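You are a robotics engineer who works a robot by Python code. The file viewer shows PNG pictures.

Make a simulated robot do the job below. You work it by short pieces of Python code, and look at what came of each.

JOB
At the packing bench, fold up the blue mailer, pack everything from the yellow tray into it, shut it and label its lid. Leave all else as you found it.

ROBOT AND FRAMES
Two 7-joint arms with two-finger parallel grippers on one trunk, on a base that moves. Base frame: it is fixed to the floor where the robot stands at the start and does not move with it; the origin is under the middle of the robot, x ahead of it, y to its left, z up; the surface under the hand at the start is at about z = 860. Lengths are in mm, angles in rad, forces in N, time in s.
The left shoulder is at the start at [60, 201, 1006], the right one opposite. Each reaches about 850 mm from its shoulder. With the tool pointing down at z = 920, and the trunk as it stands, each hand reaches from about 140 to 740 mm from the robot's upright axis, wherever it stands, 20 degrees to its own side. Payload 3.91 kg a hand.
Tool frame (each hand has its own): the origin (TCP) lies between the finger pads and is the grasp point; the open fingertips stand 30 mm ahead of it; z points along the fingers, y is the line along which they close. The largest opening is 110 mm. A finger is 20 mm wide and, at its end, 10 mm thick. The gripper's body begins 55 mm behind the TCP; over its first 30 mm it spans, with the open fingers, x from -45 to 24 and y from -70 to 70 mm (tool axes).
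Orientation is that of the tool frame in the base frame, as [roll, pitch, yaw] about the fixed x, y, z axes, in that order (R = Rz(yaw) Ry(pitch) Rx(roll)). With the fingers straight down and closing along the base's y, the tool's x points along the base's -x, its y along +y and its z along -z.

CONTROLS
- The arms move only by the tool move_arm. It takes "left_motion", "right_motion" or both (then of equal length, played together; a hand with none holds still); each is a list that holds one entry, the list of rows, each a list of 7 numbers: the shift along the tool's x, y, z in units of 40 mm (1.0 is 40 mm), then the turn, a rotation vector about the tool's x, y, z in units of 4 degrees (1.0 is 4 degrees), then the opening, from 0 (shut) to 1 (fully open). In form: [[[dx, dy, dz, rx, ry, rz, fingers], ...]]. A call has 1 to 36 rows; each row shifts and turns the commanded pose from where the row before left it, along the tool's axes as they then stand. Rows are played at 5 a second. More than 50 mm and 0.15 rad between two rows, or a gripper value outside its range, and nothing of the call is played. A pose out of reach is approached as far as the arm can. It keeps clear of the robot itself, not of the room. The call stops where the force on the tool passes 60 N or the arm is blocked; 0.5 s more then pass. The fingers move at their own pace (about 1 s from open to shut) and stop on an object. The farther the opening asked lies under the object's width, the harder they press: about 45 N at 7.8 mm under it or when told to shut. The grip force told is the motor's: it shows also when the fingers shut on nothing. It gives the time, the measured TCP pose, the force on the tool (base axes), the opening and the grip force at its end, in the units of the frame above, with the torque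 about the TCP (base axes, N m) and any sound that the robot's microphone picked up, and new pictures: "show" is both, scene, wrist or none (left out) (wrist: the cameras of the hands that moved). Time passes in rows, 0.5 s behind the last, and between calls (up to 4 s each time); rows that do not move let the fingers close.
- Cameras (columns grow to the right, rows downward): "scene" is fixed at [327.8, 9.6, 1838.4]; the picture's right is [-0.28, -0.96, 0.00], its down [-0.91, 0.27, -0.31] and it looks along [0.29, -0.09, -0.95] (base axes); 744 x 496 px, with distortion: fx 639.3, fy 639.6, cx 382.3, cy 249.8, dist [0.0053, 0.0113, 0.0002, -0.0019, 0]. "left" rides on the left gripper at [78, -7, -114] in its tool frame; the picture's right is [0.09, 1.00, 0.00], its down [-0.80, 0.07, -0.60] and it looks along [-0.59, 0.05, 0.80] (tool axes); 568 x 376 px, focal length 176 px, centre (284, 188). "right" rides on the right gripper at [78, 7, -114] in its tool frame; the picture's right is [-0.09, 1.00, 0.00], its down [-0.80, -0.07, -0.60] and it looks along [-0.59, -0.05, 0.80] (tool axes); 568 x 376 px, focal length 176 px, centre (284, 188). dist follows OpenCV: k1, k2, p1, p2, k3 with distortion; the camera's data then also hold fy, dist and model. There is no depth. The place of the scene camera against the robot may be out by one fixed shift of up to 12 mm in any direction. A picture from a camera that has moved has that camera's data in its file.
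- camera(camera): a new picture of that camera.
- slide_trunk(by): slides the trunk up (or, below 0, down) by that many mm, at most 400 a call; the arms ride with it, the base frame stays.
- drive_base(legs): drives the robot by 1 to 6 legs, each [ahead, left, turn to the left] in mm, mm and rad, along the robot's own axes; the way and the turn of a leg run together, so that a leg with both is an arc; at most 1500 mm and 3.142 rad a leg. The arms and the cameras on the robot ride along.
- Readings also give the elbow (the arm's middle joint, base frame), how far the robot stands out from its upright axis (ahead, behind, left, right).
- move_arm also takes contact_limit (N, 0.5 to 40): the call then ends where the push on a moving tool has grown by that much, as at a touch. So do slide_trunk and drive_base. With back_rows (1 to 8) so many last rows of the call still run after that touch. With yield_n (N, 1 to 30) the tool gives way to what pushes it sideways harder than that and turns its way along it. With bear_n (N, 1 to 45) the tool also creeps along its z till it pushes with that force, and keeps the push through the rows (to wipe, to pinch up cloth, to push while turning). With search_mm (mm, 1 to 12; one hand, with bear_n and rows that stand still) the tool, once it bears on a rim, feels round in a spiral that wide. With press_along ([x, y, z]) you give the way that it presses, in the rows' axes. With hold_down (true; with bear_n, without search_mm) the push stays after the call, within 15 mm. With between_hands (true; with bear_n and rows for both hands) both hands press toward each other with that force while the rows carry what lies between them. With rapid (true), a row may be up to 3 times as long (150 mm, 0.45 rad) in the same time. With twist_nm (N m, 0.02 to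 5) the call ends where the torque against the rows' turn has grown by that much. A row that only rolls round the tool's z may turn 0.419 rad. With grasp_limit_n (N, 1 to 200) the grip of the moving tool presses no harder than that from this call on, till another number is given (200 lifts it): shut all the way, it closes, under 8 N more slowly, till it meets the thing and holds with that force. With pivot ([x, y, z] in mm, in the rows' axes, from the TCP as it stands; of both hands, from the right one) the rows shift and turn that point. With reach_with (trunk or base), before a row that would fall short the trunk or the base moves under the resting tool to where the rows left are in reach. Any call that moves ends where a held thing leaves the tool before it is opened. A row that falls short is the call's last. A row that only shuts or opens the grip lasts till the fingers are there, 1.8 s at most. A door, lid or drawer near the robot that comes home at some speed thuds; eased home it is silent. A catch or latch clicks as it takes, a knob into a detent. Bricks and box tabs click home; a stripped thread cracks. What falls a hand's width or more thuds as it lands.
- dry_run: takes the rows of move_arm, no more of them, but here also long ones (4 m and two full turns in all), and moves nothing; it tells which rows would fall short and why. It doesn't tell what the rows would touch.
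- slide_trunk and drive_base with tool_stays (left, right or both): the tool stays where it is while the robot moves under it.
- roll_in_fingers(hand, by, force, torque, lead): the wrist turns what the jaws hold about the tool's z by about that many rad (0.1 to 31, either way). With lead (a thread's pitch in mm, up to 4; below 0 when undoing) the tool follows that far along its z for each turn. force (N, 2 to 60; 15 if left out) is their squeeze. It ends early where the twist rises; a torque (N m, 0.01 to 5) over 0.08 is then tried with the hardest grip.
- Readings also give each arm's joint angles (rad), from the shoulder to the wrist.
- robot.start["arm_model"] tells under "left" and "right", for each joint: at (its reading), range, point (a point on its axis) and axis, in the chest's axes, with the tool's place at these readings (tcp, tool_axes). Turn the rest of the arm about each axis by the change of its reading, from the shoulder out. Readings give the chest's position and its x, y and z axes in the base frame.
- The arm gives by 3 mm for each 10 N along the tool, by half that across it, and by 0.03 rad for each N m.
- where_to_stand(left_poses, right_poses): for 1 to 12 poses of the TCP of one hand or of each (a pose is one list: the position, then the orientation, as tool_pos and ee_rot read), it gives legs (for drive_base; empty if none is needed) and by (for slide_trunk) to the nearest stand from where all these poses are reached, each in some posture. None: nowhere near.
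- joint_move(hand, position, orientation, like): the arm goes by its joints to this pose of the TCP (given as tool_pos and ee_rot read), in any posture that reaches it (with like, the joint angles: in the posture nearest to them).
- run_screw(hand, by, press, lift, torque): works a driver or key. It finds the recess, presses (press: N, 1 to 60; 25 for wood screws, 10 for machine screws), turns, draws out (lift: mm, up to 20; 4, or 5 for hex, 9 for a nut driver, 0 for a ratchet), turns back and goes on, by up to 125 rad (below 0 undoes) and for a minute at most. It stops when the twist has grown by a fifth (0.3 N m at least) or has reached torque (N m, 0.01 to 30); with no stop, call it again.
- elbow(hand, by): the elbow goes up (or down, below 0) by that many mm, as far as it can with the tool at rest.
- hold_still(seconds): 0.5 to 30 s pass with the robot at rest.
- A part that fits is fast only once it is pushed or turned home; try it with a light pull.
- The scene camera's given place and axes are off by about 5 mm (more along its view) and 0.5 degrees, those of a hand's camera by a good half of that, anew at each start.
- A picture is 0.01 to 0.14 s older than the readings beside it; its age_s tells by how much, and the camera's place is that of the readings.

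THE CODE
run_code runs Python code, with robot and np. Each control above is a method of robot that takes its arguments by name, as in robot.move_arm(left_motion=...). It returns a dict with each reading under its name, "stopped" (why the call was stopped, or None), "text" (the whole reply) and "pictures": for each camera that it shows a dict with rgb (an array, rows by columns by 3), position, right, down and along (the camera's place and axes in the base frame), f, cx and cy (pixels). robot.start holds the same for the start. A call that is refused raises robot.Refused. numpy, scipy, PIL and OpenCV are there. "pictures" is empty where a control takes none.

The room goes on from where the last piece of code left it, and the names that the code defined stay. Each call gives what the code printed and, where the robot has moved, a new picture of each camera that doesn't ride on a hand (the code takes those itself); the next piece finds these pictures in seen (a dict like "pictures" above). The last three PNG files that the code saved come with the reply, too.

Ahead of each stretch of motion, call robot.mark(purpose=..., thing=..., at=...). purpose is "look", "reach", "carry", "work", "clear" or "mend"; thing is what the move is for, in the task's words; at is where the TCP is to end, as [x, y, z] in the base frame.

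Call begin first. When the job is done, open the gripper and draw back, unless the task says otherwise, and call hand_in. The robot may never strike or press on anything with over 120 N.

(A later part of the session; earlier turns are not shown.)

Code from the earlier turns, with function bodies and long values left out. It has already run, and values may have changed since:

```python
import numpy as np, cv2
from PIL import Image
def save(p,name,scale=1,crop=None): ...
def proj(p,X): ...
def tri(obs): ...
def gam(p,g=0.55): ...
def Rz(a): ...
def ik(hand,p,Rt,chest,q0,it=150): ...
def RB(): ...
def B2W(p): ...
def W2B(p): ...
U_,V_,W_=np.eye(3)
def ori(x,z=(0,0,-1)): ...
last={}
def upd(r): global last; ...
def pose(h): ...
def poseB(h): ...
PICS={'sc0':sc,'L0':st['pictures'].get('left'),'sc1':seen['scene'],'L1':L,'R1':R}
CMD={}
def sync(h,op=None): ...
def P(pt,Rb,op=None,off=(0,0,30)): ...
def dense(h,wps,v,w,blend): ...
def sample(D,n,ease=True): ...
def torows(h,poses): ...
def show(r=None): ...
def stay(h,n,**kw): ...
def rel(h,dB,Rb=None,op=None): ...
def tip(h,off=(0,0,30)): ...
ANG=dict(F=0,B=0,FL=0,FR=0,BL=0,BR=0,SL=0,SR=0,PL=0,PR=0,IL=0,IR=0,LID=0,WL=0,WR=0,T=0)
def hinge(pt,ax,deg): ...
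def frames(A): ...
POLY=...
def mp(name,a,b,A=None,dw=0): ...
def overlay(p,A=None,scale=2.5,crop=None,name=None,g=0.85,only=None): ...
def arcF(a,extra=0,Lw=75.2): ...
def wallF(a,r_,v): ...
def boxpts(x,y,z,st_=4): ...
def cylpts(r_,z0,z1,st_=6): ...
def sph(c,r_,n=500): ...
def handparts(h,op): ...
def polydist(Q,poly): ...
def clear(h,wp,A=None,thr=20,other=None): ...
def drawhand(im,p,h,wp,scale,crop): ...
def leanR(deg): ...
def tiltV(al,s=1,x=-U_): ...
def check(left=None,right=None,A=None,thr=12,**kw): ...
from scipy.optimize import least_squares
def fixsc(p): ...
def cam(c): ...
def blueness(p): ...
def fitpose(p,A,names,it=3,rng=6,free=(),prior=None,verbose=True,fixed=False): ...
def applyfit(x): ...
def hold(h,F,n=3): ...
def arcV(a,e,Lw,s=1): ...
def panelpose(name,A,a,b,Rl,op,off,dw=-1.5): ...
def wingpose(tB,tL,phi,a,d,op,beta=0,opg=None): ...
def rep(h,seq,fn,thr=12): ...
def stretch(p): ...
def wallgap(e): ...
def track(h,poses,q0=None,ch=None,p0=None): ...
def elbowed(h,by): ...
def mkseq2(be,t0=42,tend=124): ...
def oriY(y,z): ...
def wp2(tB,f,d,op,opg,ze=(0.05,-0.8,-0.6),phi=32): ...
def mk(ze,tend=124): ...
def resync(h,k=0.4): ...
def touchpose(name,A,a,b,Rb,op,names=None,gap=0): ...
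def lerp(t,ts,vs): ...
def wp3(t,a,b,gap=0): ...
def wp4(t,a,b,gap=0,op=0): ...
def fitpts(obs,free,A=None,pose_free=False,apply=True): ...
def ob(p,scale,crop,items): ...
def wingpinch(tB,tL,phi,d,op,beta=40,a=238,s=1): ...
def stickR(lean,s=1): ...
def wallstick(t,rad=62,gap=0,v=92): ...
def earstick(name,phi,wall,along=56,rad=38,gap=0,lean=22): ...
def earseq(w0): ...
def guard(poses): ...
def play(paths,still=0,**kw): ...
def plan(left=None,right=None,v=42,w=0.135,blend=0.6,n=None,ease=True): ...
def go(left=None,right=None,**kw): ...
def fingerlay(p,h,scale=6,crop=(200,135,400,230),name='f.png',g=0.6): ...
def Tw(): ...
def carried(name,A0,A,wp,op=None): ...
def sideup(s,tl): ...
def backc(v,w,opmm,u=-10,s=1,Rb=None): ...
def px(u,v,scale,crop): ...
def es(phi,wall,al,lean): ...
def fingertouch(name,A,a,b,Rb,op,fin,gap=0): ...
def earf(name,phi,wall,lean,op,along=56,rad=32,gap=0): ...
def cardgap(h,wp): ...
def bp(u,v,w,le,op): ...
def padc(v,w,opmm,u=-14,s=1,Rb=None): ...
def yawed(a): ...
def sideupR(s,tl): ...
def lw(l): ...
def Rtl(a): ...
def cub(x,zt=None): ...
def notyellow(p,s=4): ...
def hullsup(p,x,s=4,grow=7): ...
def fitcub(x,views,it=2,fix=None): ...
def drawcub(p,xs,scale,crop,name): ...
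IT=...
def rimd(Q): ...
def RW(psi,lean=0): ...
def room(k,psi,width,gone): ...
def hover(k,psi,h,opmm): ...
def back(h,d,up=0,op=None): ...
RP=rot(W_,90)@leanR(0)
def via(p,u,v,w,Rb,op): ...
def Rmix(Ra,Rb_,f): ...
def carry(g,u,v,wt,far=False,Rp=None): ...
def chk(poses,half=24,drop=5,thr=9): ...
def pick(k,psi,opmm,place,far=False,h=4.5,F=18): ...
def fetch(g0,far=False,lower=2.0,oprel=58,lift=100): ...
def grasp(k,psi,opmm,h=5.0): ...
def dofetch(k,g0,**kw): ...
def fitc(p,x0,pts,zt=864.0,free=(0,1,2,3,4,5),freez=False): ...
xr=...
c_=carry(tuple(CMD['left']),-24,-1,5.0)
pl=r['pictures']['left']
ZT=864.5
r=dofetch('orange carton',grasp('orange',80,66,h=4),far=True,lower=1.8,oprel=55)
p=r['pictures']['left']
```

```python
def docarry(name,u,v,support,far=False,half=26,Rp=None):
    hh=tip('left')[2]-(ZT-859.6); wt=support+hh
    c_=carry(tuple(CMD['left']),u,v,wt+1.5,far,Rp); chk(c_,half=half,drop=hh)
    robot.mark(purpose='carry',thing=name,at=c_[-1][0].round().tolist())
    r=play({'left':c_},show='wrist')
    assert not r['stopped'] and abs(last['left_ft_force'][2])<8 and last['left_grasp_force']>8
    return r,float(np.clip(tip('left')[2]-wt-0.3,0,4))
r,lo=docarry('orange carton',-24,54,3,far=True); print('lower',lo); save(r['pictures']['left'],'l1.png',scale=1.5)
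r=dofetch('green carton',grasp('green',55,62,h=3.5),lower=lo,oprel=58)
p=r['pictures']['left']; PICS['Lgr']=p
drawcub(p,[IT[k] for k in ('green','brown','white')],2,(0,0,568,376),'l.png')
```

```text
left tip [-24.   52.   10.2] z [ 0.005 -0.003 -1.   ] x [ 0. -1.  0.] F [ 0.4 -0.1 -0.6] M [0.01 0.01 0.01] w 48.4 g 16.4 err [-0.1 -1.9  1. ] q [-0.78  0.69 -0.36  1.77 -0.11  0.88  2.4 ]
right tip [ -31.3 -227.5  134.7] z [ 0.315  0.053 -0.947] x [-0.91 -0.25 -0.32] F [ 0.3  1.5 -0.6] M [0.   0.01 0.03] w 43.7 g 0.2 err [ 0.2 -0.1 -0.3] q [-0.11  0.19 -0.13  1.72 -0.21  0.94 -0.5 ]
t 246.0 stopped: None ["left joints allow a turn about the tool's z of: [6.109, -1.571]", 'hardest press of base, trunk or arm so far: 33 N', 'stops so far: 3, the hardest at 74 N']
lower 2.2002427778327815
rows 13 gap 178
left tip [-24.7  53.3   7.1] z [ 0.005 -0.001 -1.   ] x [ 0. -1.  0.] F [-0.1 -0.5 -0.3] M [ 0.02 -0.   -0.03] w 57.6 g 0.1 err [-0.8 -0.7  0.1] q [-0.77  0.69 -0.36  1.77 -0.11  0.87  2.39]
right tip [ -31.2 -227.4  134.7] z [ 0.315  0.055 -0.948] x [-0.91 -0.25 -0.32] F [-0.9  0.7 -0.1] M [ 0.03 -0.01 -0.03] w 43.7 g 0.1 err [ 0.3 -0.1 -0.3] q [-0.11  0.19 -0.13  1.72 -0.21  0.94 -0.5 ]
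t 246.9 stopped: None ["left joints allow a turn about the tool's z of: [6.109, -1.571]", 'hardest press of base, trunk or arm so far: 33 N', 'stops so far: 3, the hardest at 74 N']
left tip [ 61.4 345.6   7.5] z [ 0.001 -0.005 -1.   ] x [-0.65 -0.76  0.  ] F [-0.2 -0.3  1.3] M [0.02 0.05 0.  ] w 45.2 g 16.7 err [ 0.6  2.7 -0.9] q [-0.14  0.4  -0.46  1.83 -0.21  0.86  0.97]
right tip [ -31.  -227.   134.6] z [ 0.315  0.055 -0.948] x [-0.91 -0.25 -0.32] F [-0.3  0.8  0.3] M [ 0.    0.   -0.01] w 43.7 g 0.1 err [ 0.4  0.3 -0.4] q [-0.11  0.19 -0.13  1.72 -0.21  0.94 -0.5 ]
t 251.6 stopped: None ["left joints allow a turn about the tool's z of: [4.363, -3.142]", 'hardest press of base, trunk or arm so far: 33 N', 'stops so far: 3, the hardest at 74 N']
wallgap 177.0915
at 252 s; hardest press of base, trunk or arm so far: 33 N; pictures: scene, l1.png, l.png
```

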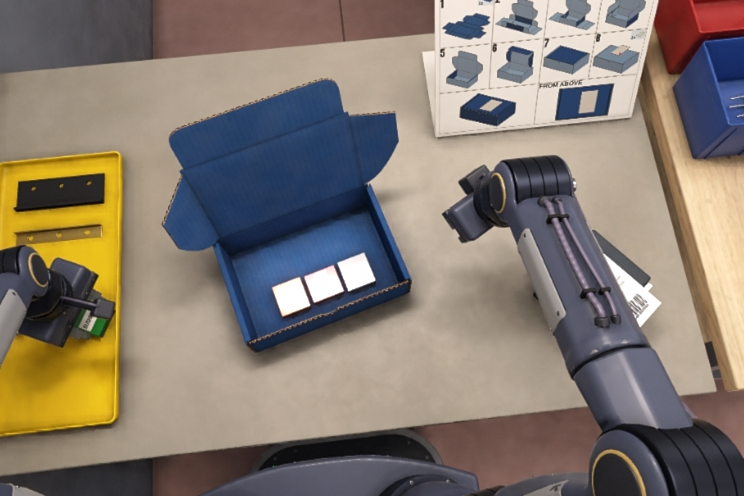

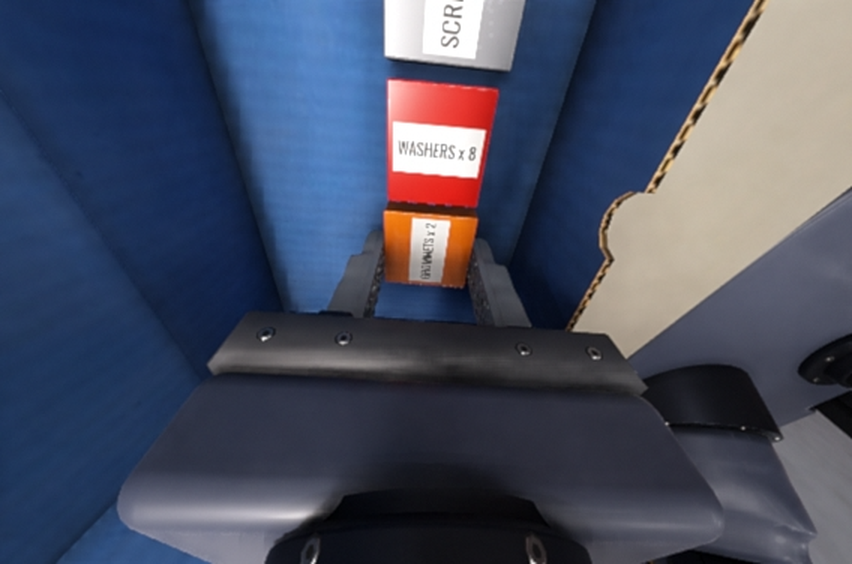

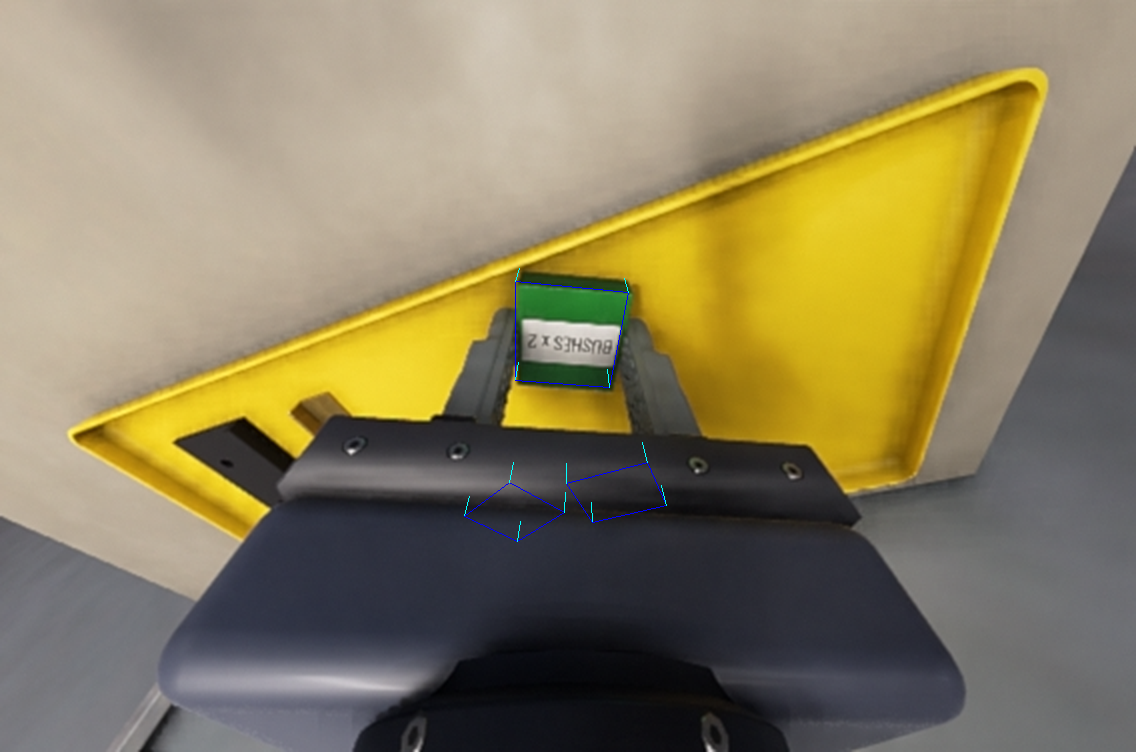

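```python
IT['white'][:3]=[678.5,493.7,-7]
print(room('brown',107,49,['grey','red','orange','green']),room('brown',17,45,['grey','red','orange','green']),room('white',83,49,['grey','red','orange','green']))
r,lo=docarry('green carton',-24,-0.5,18); print('lower',lo); save(r['pictures']['left'],'l1.png',scale=1.5)
drawcub(PICS['Lr'],[IT[k] for k in ('brown','white')],4,(0,0,260,180),'l.png')
```

```text
({'white': 3}, 'rim', 19) ({}, 'rim', 7) ({'brown': 0}, 'rim', 32)
left tip [-25.7  -1.   22.1] z [ 0.004 -0.006 -1.   ] x [-0.   -1.    0.01] F [0.3 0.5 0.4] M [-0.03 -0.01  0.03] w 45.2 g 16.8 err [-1.8 -0.3 -0. ] q [-0.83  0.77 -0.33  1.61 -0.08  0.97  2.45]
right tip [ -31.7 -226.5  135.9] z [ 0.314  0.053 -0.948] x [-0.91 -0.25 -0.32] F [-0.2  0.2 -0.3] M [-0.01 -0.03  0.01] w 43.7 g 0.0 err [-0.2  0.8  0.9] q [-0.11  0.19 -0.13  1.72 -0.21  0.94 -0.5 ]
t 254.6 stopped: None ["left joints allow a turn about the tool's z of: [6.109, -1.396]", 'hardest press of base, trunk or arm so far: 33 N', 'stops so far: 3, the hardest at 74 N']
lower 1.2004049958675587
at 255 s; hardest press of base, trunk or arm so far: 33 N; pictures: scene, l1.png, l.png
```

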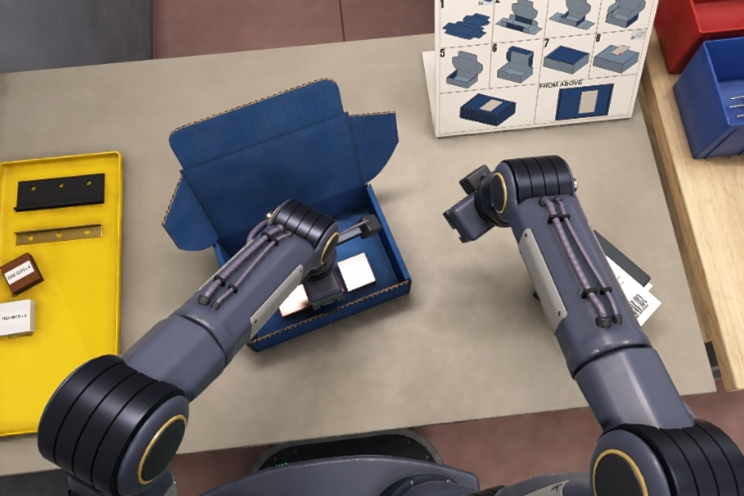

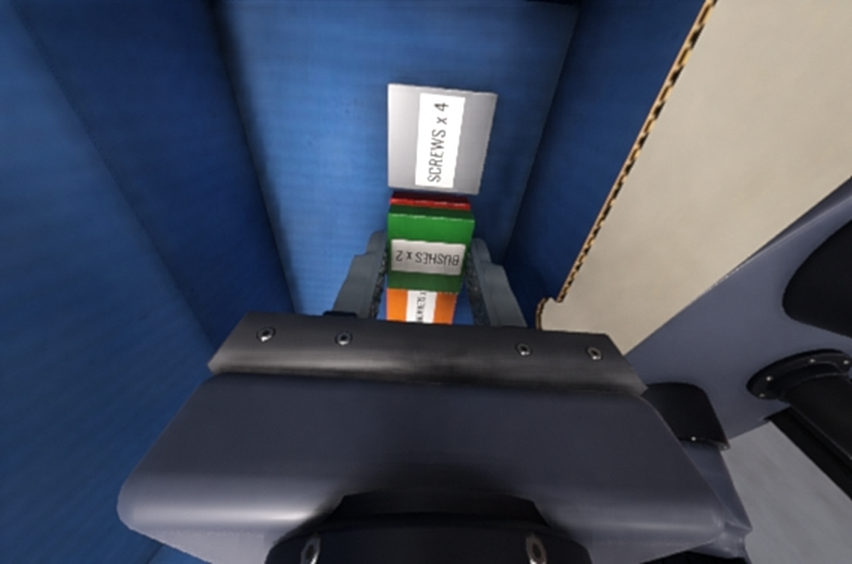

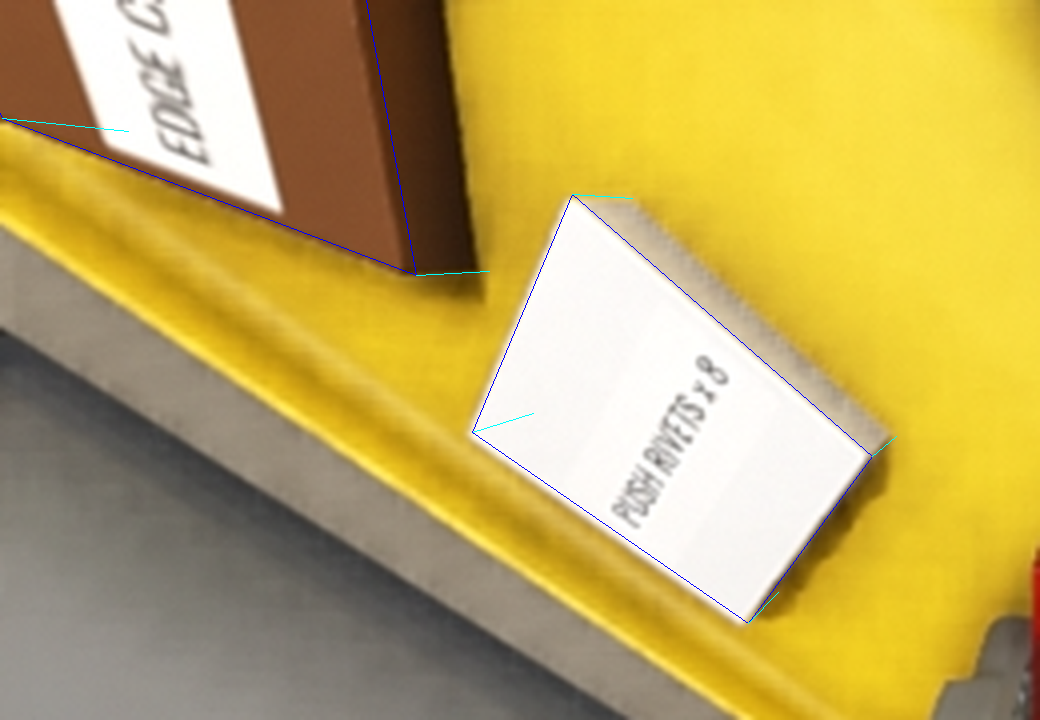

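```python
def Lpts(x,side):
    "x: centre of upstand foot, yaw of long axis, length, flat width, height; side=+1 flat toward +x"
    cx,cy,yaw,L,Wd,H=x; e=Rz(np.radians(yaw))@[1,0,0]; n=np.array([e[1],-e[0],0])*side; c=np.array([cx,cy,ZT])
    return {(k,s):c+e*s*L/2+o for s in (1,-1) for k,o in (('foot',0*e),('top',W_*H),('edge',n*Wd+W_*1.5))}
def fitL(x0,side,obs):
    def f(x):
        Q=Lpts(x,side); return np.concatenate([(proj(p,Q[k])[0]-t)*w for p,k,t,w in obs])
    s=least_squares(f,x0,loss='soft_l1'); print(s.x.round(1),np.abs(s.fun).reshape(-1,2).max(1).round(1)); return s.x
Lg=PICS['Lg']; Lo=PICS['Lo']; Lgr=PICS['Lgr']; sc=PICS['sc2']
g6=lambda u,v:np.array(px(u,v,6,(0,130))); o2=lambda u,v:np.array(px(u,v,2,(0,0))); s5=lambda u,v:np.array(px(u,v,5,(0,145)))
XA=fitL([800,412,81,130,20,18],-1,[(Lg,('top',-1),g6(428,143),1),(Lg,('foot',-1),g6(472,120),1),(Lg,('edge',-1),g6(568,114),1),(Lg,('top',1),g6(840,600),1),(Lg,('edge',1),g6(920,562),1),(Lo,('top',-1),o2(368,252),1),(Lo,('foot',-1),o2(377,244),1),(Lo,('edge',-1),o2(424,247),1),(Lgr,('top',-1),o2(290,413),1),(Lgr,('edge',-1),o2(328,391),1)])
XP=fitL([838,405,81,135,50,16],1,[(Lg,('edge',-1),g6(16,150),1),(Lg,('foot',-1),g6(285,127),1),(Lg,('edge',1),g6(540,600),1),(Lg,('top',1),g6(695,617),1),(Lg,('foot',1),g6(732,587),1),(Lo,('edge',-1),o2(129,219),1),(Lo,('foot',-1),o2(276,230),1),(Lo,('edge',1),o2(275,457),1),(Lgr,('edge',-1),o2(174,441),1),(Lgr,('foot',-1),o2(246,417),1)])
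def drawL(p,scale,crop,name,g=0.6):
    im=gam(p,g)['rgb'][crop[1]:crop[3],crop[0]:crop[2]]; im=np.array(Image.fromarray(im).resize((int(im.shape[1]*scale),int(im.shape[0]*scale)),Image.LANCZOS))
    for X,sd in ((XA,-1),(XP,1)):
        Q={k:tuple(map(int,((proj(p,v)[0]+0.5-crop[:2])*scale-0.5).round())) for k,v in Lpts(X,sd).items()}
        for k in ('foot','top','edge'): cv2.line(im,Q[(k,1)],Q[(k,-1)],(255,0,0) if k=='top' else (0,0,255),1)
        for s in (1,-1): cv2.line(im,Q[('top',s)],Q[('foot',s)],(0,0,255),1); cv2.line(im,Q[('edge',s)],Q[('foot',s)],(0,0,255),1)
    Image.fromarray(im).save(name)
drawL(Lo,6,(55,100,245,240),'l.png'); drawL(sc,8,(5,165,115,255),'s.png')
print({k:v.round() for k,v in Lpts(XA,-1).items()})
```

```text
[807.9 415.5  81.4 130.8  18.9  10.7] [0.6 0.8 1.3 0.6 0.9 1.1 0.5 0.4 1.3 1.3]
[848.6 411.1  80.7 138.8  55.   11.5] [0.5 1.1 0.2 0.7 0.2 0.3 0.2 0.9 1.4 1.1]
{('foot', 1): array([818., 480., 864.]), ('top', 1): array([818., 480., 875.]), ('edge', 1): array([799., 483., 866.]), ('foot', -1): array([798., 351., 864.]), ('top', -1): array([798., 351., 875.]), ('edge', -1): array([779., 354., 866.])}
at 255 s; hardest press of base, trunk or arm so far: 33 N; pictures: l.png, s.png
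```

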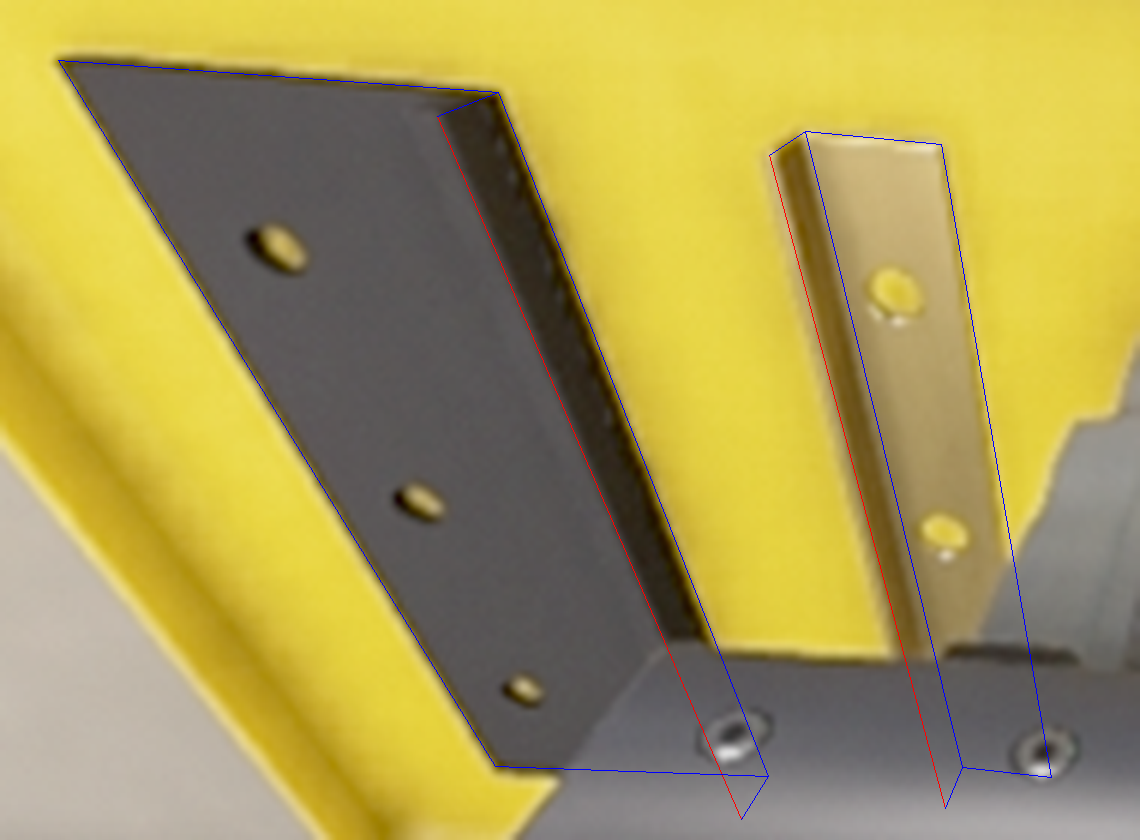

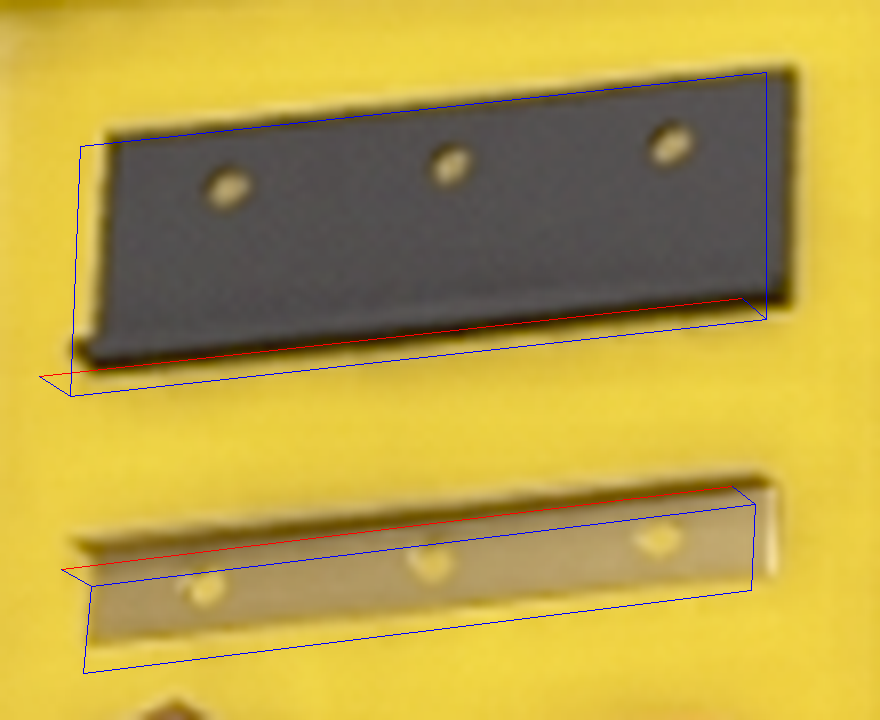

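```python
e107=Rz(np.radians(107))@[1,0,0]
IT['brown'][0]+=1.5
g=grasp('brown',107,63,h=3.5); g=(g[0]-5*e107,g[1],g[2])
r=dofetch('brown carton',g,far=True,lower=lo+0.5,oprel=55)
p=r['pictures']['left']; PICS['Lb']=p
drawcub(p,[IT[k] for k in ('brown','white')],2,(0,0,568,376),'l.png'); drawL(p,4,(20,20,300,240),'l2.png')
```

```text
rows 17 gap 165
left tip [-23.8  -0.5  20.1] z [ 0.004 -0.006 -1.   ] x [-0.   -1.    0.01] F [ 0.3  0.6 -0.7] M [ 0.    0.01 -0.01] w 55.0 g 0.2 err [ 0.1  0.2 -0.3] q [-0.83  0.78 -0.33  1.61 -0.08  0.97  2.44]
right tip [ -31.6 -226.5  135.8] z [ 0.313  0.053 -0.948] x [-0.92 -0.25 -0.32] F [-0.2 -0.1  1. ] M [ 0.05 -0.01  0.05] w 43.7 g 0.1 err [-0.1  0.8  0.8] q [-0.11  0.19 -0.13  1.72 -0.21  0.94 -0.5 ]
t 255.5 stopped: None ["left joints allow a turn about the tool's z of: [6.109, -1.396]", 'hardest press of base, trunk or arm so far: 33 N', 'stops so far: 3, the hardest at 74 N']
left tip [168.  424.2   7.6] z [-0.003 -0.006 -1.   ] x [ 0.2  -0.98  0.  ] F [0.3 1.2 1.9] M [ 0.02 -0.06  0.  ] w 49.0 g 15.0 err [-0.5 -0.4 -0.8] q [ 0.04  0.66 -0.57  1.32  0.04  1.07  1.54]
right tip [ -31.2 -227.2  136. ] z [ 0.313  0.053 -0.948] x [-0.92 -0.25 -0.32] F [ 0.1 -0.4 -0.5] M [ 0.02 -0.02  0.  ] w 43.7 g 0.0 err [0.3 0.2 1. ] q [-0.11  0.19 -0.13  1.72 -0.21  0.94 -0.5 ]
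t 261.2 stopped: None ["left joints allow a turn about the tool's z of: [5.061, -1.92]", 'hardest press of base, trunk or arm so far: 33 N', 'stops so far: 3, the hardest at 74 N']
wallgap 165.2985
at 261 s; hardest press of base, trunk or arm so far: 33 N; pictures: scene, l.png, l2.png
```

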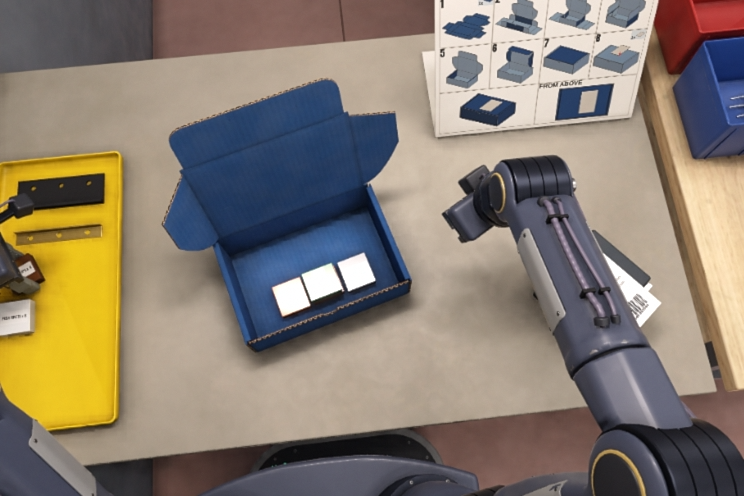

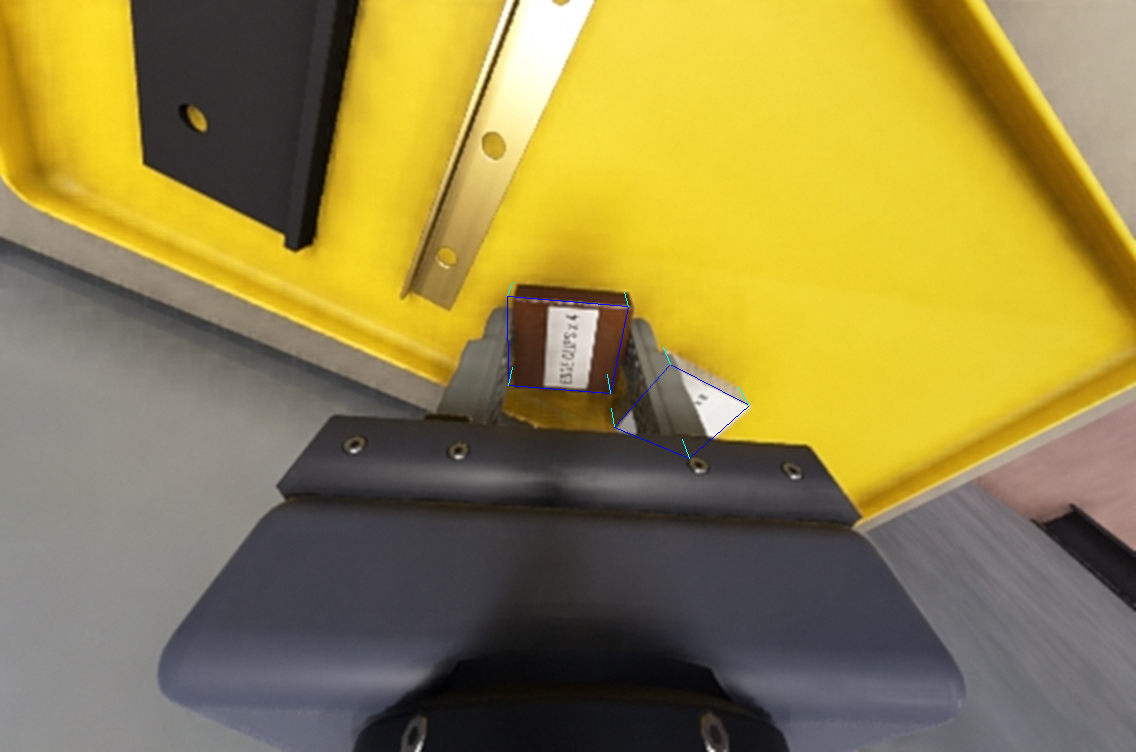

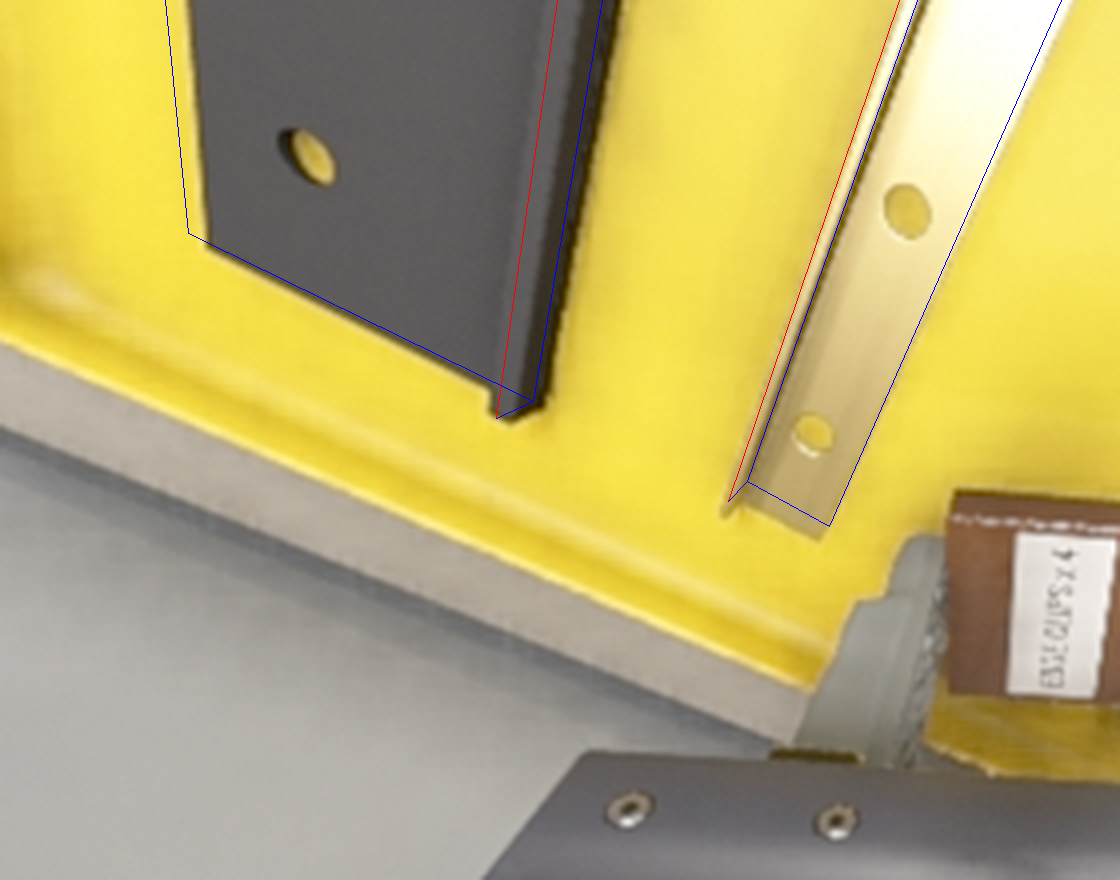

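```python
r,lo=docarry('brown carton',-24,49.5,18,far=True,half=30); print('lower',lo); save(r['pictures']['left'],'l1.png',scale=1.5)
r=dofetch('white carton',grasp('white',83,66,h=3.5),lower=lo+0.3,oprel=58)
p=r['pictures']['left']; PICS['Lw']=p
drawcub(p,[IT[k] for k in ('white',)],2,(0,0,568,376),'l.png')
```

```text
left tip [-24.   48.7  22.9] z [-0.001 -0.004 -1.   ] x [ 0.01 -1.    0.  ] F [1.8 0.4 2.9] M [ 0.07  0.02 -0.06] w 49.0 g 15.0 err [ 0.  -0.7  0.7] q [-0.78  0.67 -0.35  1.74 -0.11  0.92  2.4 ]
right tip [ -32.6 -228.2  136. ] z [ 0.315  0.054 -0.948] x [-0.91 -0.25 -0.32] F [-0.7 -0.3 -0.4] M [ 0.03  0.01 -0.01] w 43.7 g 0.1 err [-1.1 -0.9  1. ] q [-0.11  0.19 -0.13  1.72 -0.21  0.94 -0.5 ]
t 264.6 stopped: None ["left joints allow a turn about the tool's z of: [6.109, -1.571]", 'hardest press of base, trunk or arm so far: 33 N', 'stops so far: 3, the hardest at 74 N']
lower 1.8996766642241283
[  8. 180.  99.] {'f-/WL': 8, 'body/WL': 0}
rows 15 gap 153
left tip [-24.3  49.4  19.1] z [-0.001 -0.004 -1.   ] x [ 0.01 -1.    0.  ] F [0.2 0.2 0. ] M [0.02 0.02 0.02] w 57.6 g 0.1 err [-0.3  0.  -0.9] q [-0.78  0.67 -0.35  1.75 -0.11  0.91  2.4 ]
right tip [ -32.6 -228.3  135.9] z [ 0.314  0.054 -0.948] x [-0.91 -0.25 -0.32] F [ 0.2 -0.6 -0.1] M [ 0.03 -0.    0.01] w 43.7 g 0.2 err [-1.1 -1.   0.9] q [-0.11  0.19 -0.13  1.72 -0.21  0.94 -0.5 ]
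t 266.3 stopped: None ["left joints allow a turn about the tool's z of: [6.109, -1.571]", 'hardest press of base, trunk or arm so far: 33 N', 'stops so far: 3, the hardest at 74 N']
left tip [ 98.2 449.6   6.6] z [-0.001 -0.001 -1.   ] x [-0.22 -0.98  0.  ] F [ 0.6 -0.3 -0.5] M [ 0.02 -0.01  0.02] w 48.6 g 15.7 err [-1.6 -1.7 -1.8] q [ 0.06  0.47 -0.56  1.6  -0.07  0.94  1.1 ]
right tip [ -30.5 -226.7  135.3] z [ 0.314  0.054 -0.948] x [-0.91 -0.25 -0.32] F [0.6 0.6 0.5] M [0.03 0.01 0.02] w 43.7 g 0.1 err [1.  0.6 0.3] q [-0.11  0.19 -0.13  1.72 -0.21  0.94 -0.5 ]
t 271.0 stopped: None ["left joints allow a turn about the tool's z of: [4.538, -2.793]", 'hardest press of base, trunk or arm so far: 33 N', 'stops so far: 3, the hardest at 74 N']
wallgap 152.8625
at 271 s; hardest press of base, trunk or arm so far: 33 N; pictures: scene, l1.png, l.png
```

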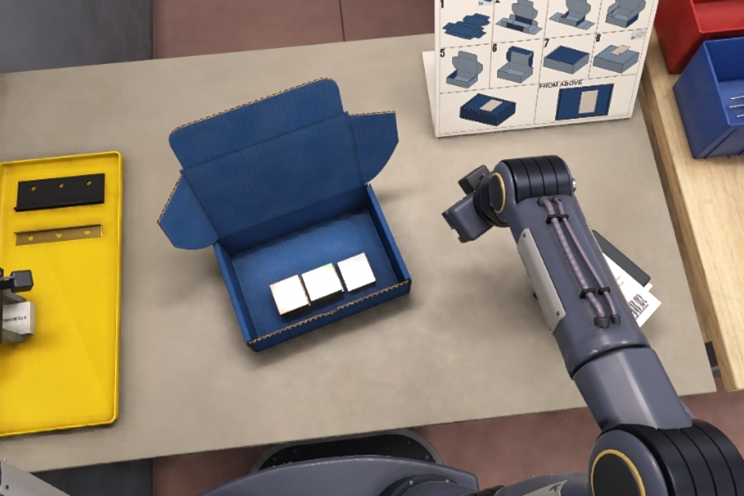

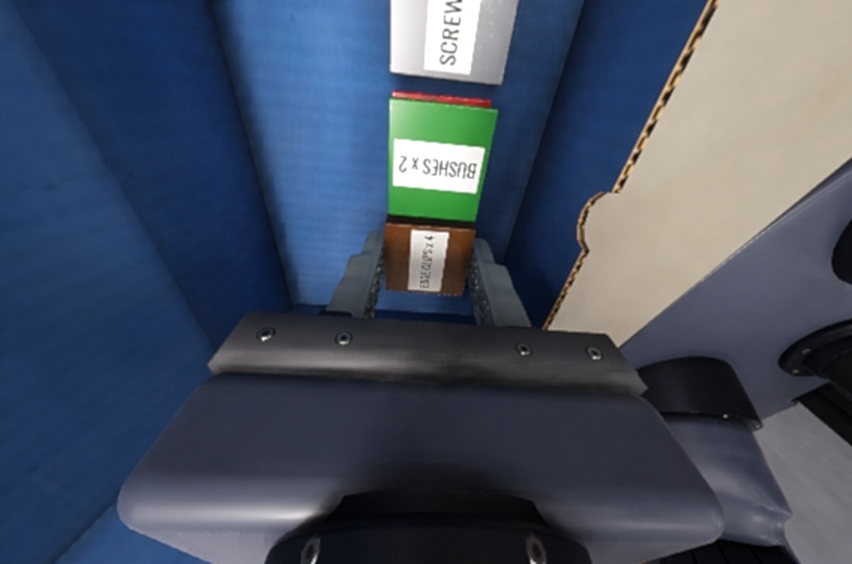

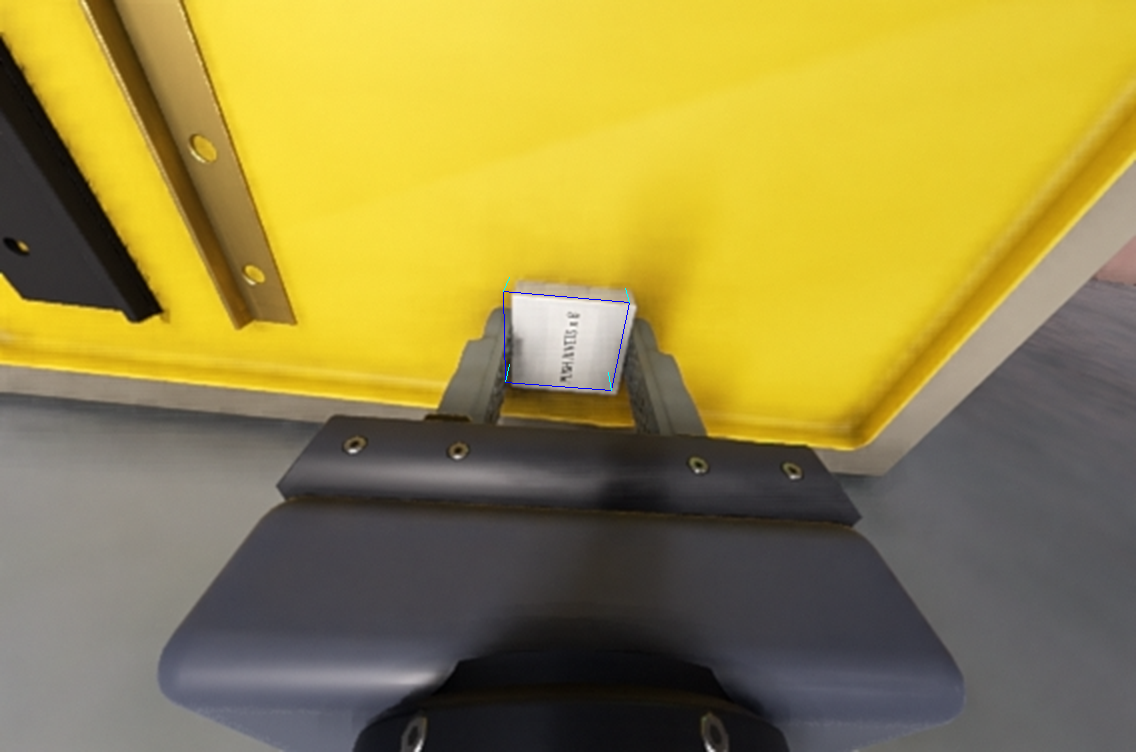

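```python
ps=cam('scene'); x=fitpose(ps,dict(ANG,WL=41),['T','WR','LID','F','SL','SR','floor','WL'],free=('LID','WL'))
ANG['WL']=41+x[4]
_chk=chk
def chk(poses,half=24,drop=5,thr=9):
    bad=False
    for p_ in poses:
        t=W2B(p_[0]+30*p_[1][:,2]); c={k:v for k,v in clear('left',(p_[0],p_[1],max(p_[2],0.45)),ANG,thr,(*pose('right'),CMD['right'][2])).items() if 'bench' not in k}
        if abs(t[1]-122)<half+8 and t[2]-drop<84: c['LOW']=0
        if c: print(t.round(),c); bad|=min(c.values())<5
    if bad: raise RuntimeError('path too close')
r,lo=docarry('white carton',-24,-54,18,far=True); print('lower',lo); save(r['pictures']['left'],'l1.png',scale=1.5)
Lb=PICS['Lb']; Lw_=PICS['Lw']; b4=lambda u,v:np.array(px(u,v,4,(20,20)))
XA=fitL(XA,-1,[(Lo,('top',-1),o2(368,252),1),(Lo,('foot',-1),o2(377,244),1),(Lo,('edge',-1),o2(424,247),1),(Lb,('top',1),b4(724,516),1),(Lb,('foot',1),b4(746,502),1),(Lb,('edge',1),b4(822,541),1),(Lw_,('top',1),o2(237,329),1),(Lw_,('foot',1),o2(252,320),1),(Lw_,('edge',1),o2(296,324),1)])
XP=fitL(XP,1,[(Lo,('edge',-1),o2(129,219),1),(Lo,('foot',-1),o2(276,230),1),(Lo,('edge',1),o2(275,457),1),(Lb,('edge',1),b4(208,247),1),(Lb,('top',1),b4(511,424),1),(Lb,('foot',1),b4(545,406),1),(Lw_,('top',1),o2(138,323),1),(Lw_,('foot',1),o2(163,313),1),(Lw_,('edge',1),o2(22,298),1)])
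drawL(Lw_,6,(0,40,170,180),'l.png')
```

```text
fit 375 pts du,dv,dth [-1.34 -0.08 -0.15] {'LID': np.float64(-14.9), 'WL': np.float64(36.1)} med 0.51
left tip [-23. -55.  22.] z [ 0.004 -0.007 -1.   ] x [ 0.   -1.    0.01] F [0.8 0.1 1.7] M [ 0.03 -0.01  0.01] w 48.6 g 16.3 err [ 0.9 -0.7  0.8] q [-0.83  0.89 -0.28  1.43 -0.08  1.04  2.52]
right tip [ -31.5 -228.6  135.5] z [ 0.316  0.053 -0.947] x [-0.91 -0.25 -0.32] F [ 0.8  0.  -0.3] M [-0.07  0.05  0.  ] w 43.7 g 0.0 err [-0.  -1.2  0.5] q [-0.11  0.19 -0.13  1.72 -0.21  0.94 -0.5 ]
t 274.8 stopped: None ["left joints allow a turn about the tool's z of: [6.109, -1.222]", 'hardest press of base, trunk or arm so far: 33 N', 'stops so far: 3, the hardest at 74 N']
lower 2.0009083308742435
[808.2 417.6  81.2 134.8  18.7  10.7] [0.6 0.9 0.5 0.5 1.5 0.3 0.9 2.2 0.6]
[847.4 410.8  81.5 139.2  55.3  11.9] [0.4 0.6 1.6 1.7 0.9 0.2 0.6 1.1 2.1]
at 275 s; hardest press of base, trunk or arm so far: 33 N; pictures: scene, l1.png, l.png
```

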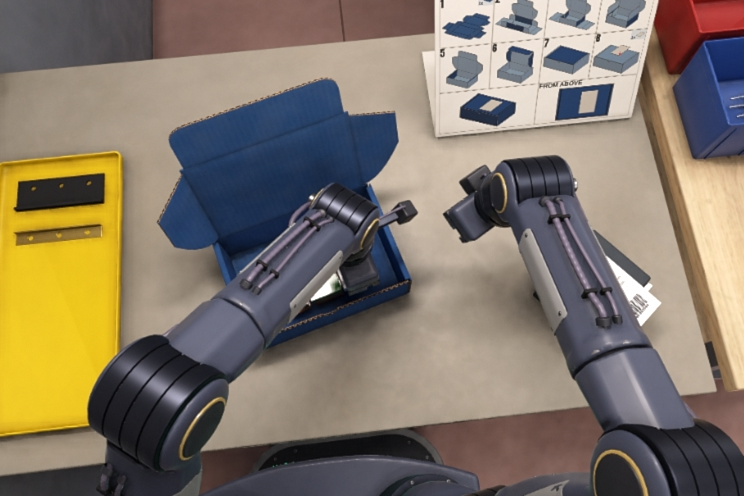

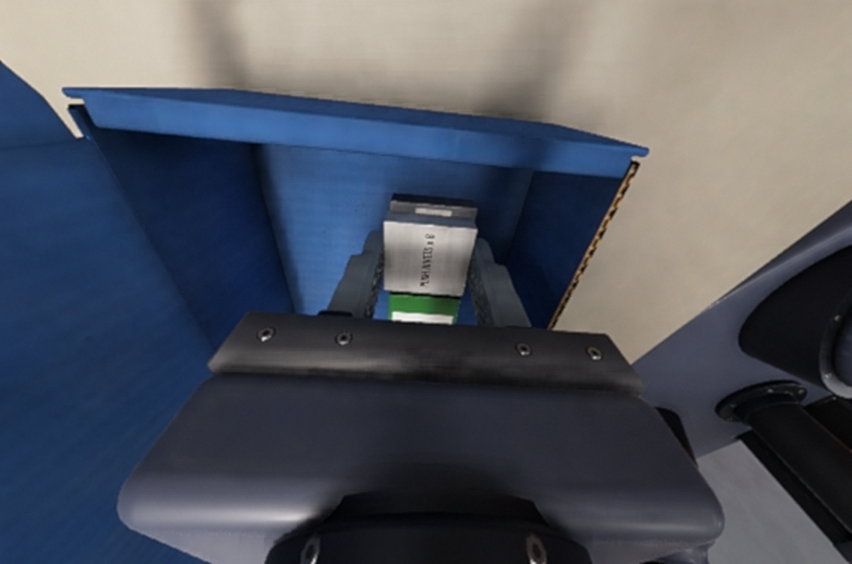

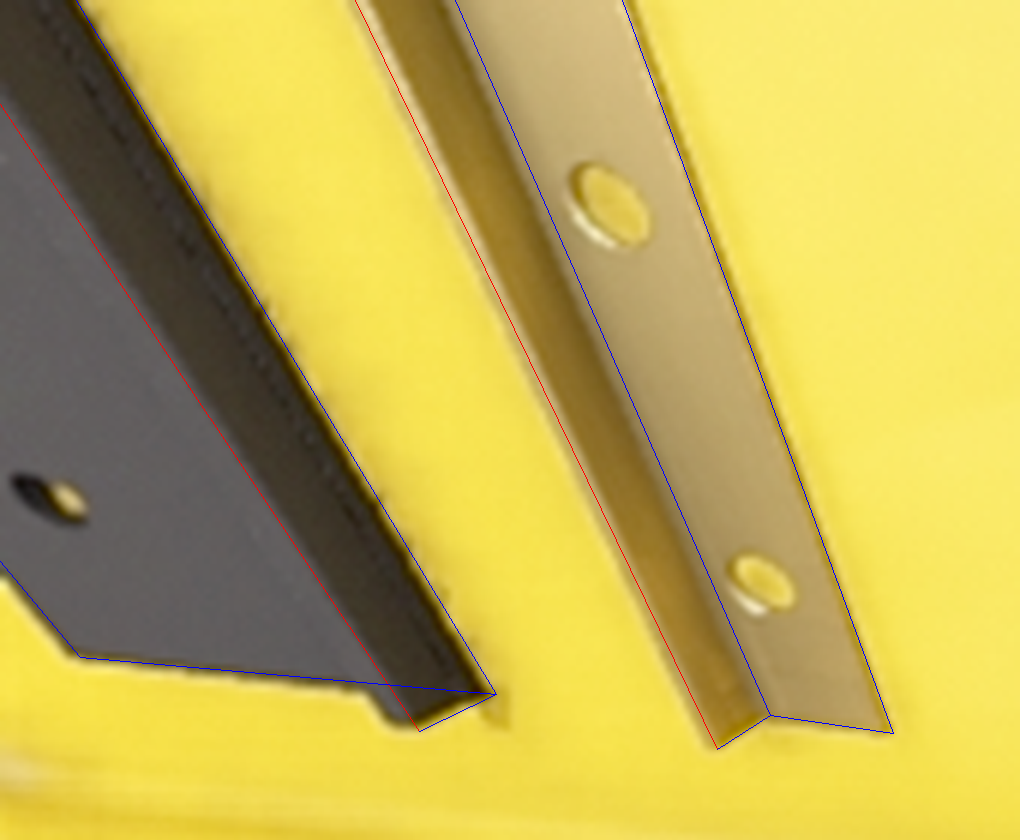

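```python
n_=Rz(np.radians(XP[2]))@[0,-1,0]
g=(np.array([XP[0],XP[1],869.8+30])+2.5*n_,RW(XP[2]),19/110)
a,b=fetch(g,far=True,lower=1.0,oprel=58)
print(len(b),robot.dry_run(left_motion=[torows('left',a+b)])['text'],[round(wallgap(e[1])) for e in track('left',b)][-3:])
robot.mark(purpose='clear',thing='white carton',at=a[0][0].round().tolist())
r=play({'left':[(a[0][0],a[0][1],0.0),a[1]]})
robot.mark(purpose='reach',thing='black plate',at=g[0].round().tolist())
r=play({'left':b[:-1]},show='wrist')
p=r['pictures']['left']; drawL(p,5,(190,90,390,230),'l.png'); print(pose('left')[0],g[0])
```

```text
19 every row is in reach [173, 173, 173]
left tip [-23.3 -53.   20.6] z [ 0.001 -0.004 -1.   ] x [ 0. -1.  0.] F [ 1.4 -0.3 -0.4] M [-0.03  0.02  0.01] w 57.4 g 0.1 err [0.7 1.1 0.4] q [-0.83  0.89 -0.28  1.43 -0.08  1.04  2.52]
right tip [ -31.3 -228.5  135.4] z [ 0.316  0.053 -0.947] x [-0.91 -0.25 -0.32] F [-0.7  0.2  0. ] M [ 0.03 -0.01 -0.03] w 43.7 g 0.0 err [ 0.1 -1.1  0.4] q [-0.11  0.19 -0.13  1.72 -0.21  0.94 -0.5 ]
t 275.8 stopped: None ["left joints allow a turn about the tool's z of: [6.109, -1.222]", 'hardest press of base, trunk or arm so far: 33 N', 'stops so far: 3, the hardest at 74 N']
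left tip [262.6 351.9  10.4] z [ 0.001 -0.005 -1.   ] x [-0.24 -0.97  0.  ] F [-0.6  0.7  0.5] M [-0.01  0.01 -0.01] w 18.7 g 0.1 err [0.8 1.  0.2] q [ 0.09  0.92 -0.4   0.84 -0.01  1.3   1.27]
right tip [ -30.3 -227.6  134.9] z [ 0.315  0.052 -0.948] x [-0.92 -0.25 -0.32] F [0.6 0.9 0.2] M [-0.02 -0.03 -0.02] w 43.7 g 0.0 err [ 1.2 -0.2 -0.1] q [-0.11  0.19 -0.13  1.72 -0.21  0.94 -0.5 ]
t 280.4 stopped: None ["left joints allow a turn about the tool's z of: [4.538, -1.92]", 'hardest press of base, trunk or arm so far: 33 N', 'stops so far: 3, the hardest at 74 N']
[850.5 411.5 900. ] [849.84295745 410.44995031 899.8       ]
at 280 s; hardest press of base, trunk or arm so far: 33 N; pictures: scene, l.png
```

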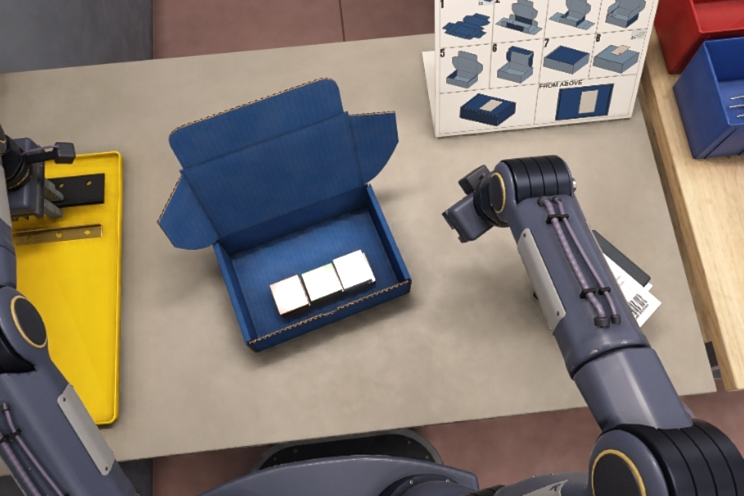

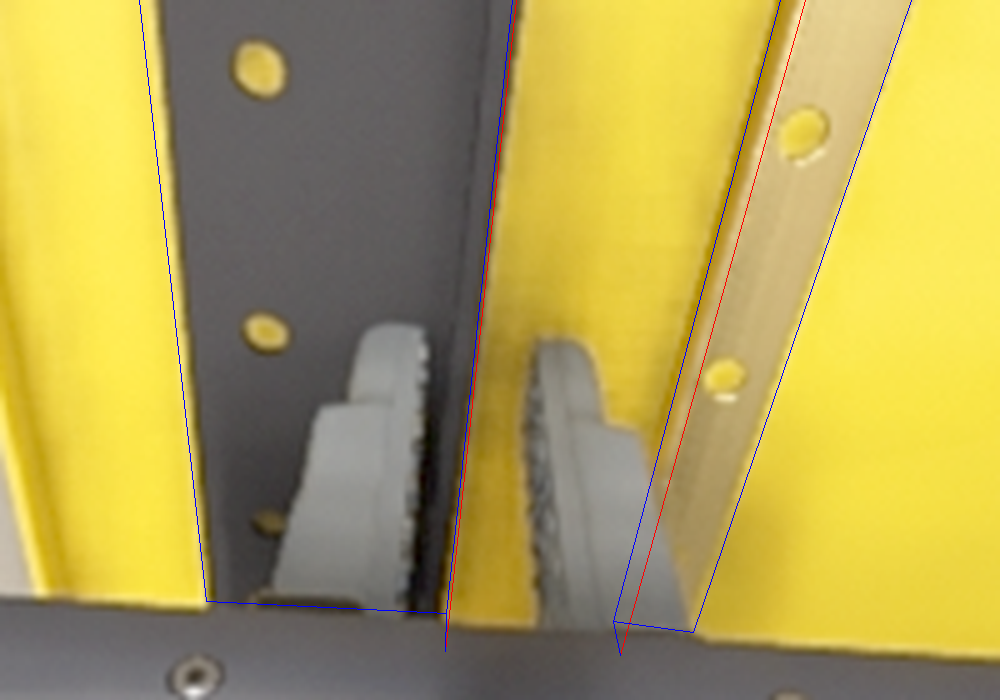

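```python
g=(CMD['left'][0]+[0,0,-1.5]+0.8*n_,CMD['left'][1],19/110)
r=play({'left':[g,(g[0],g[1],0.0)]},grasp_limit_n=32)
def heldchk(poses,pts,thr=10):
    T=frames(ANG); m=99
    for p_ in poses:
        Xb=W2B(p_[0]+pts@p_[1].T); c={}
        for k in ('WL','LID','B','F','PL','IL','IR','SL'):
            d=polydist((Xb-T[k][:3,3])@T[k][:3,:3],POLY[k]).min()-1.5
            if d<thr: c[k]=round(d); m=min(m,d)
        if c: print('held',W2B(p_[0]+30*p_[1][:,2]).round(),c)
    return m
def carryL(u,v,wt):
    g=tuple(CMD['left']); Rp=RB()@RP; gB=W2B(g[0]); mk=lambda pt,f:(B2W(pt)+[0,0,30],Rmix(g[1],Rp,f),0.0)
    w=[(g[0]+[0,0,40],g[1],0.0),mk((120,320,92),0.4),mk((-12,250,106),0.8),mk((-12,40,106),1),mk((u,v,90),1),mk((u,v,wt+12),1)]
    return plan(left=w,v=42,blend=0.5)['left']+[mk((u,v,wt+3),1),mk((u,v,wt),1)]
hh=tip('left')[2]-(ZT-859.6); print('hh',hh)
c_=carryL(20,-1,3+hh+1.5); chk(c_,half=70,drop=hh); print(heldchk(c_,boxpts((-70,70),(-53,3),(23,30+hh))),len(c_))
```

```text
left tip [260.8 352.3   9.7] z [-0.002 -0.005 -1.   ] x [-0.24 -0.97  0.  ] F [ 0.5  1.  -0.7] M [ 0.01  0.01 -0.02] w 3.7 g 27.8 err [-1.7  1.5  1. ] q [ 0.09  0.93 -0.4   0.83 -0.01  1.31  1.28]
right tip [ -30.3 -227.6  134.9] z [ 0.315  0.052 -0.948] x [-0.92 -0.25 -0.32] F [0.5 1.2 0.6] M [0.   0.   0.01] w 43.7 g 0.0 err [ 1.2 -0.2 -0.1] q [-0.11  0.19 -0.13  1.72 -0.21  0.94 -0.5 ]
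t 282.6 stopped: None ["left joints allow a turn about the tool's z of: [4.538, -1.92]", 'hardest press of base, trunk or arm so far: 33 N', 'stops so far: 3, the hardest at 74 N']
hh 4.800380267726851
held [19.  1. 70.] {'LID': 9, 'B': 9}
held [20. -1. 39.] {'B': 7}
held [20. -1. 21.] {'B': 7}
held [20. -1. 12.] {'B': 7}
held [20. -1.  9.] {'B': 7}
6.538497359956391 20
at 283 s; hardest press of base, trunk or arm so far: 33 N; pictures: scene
```

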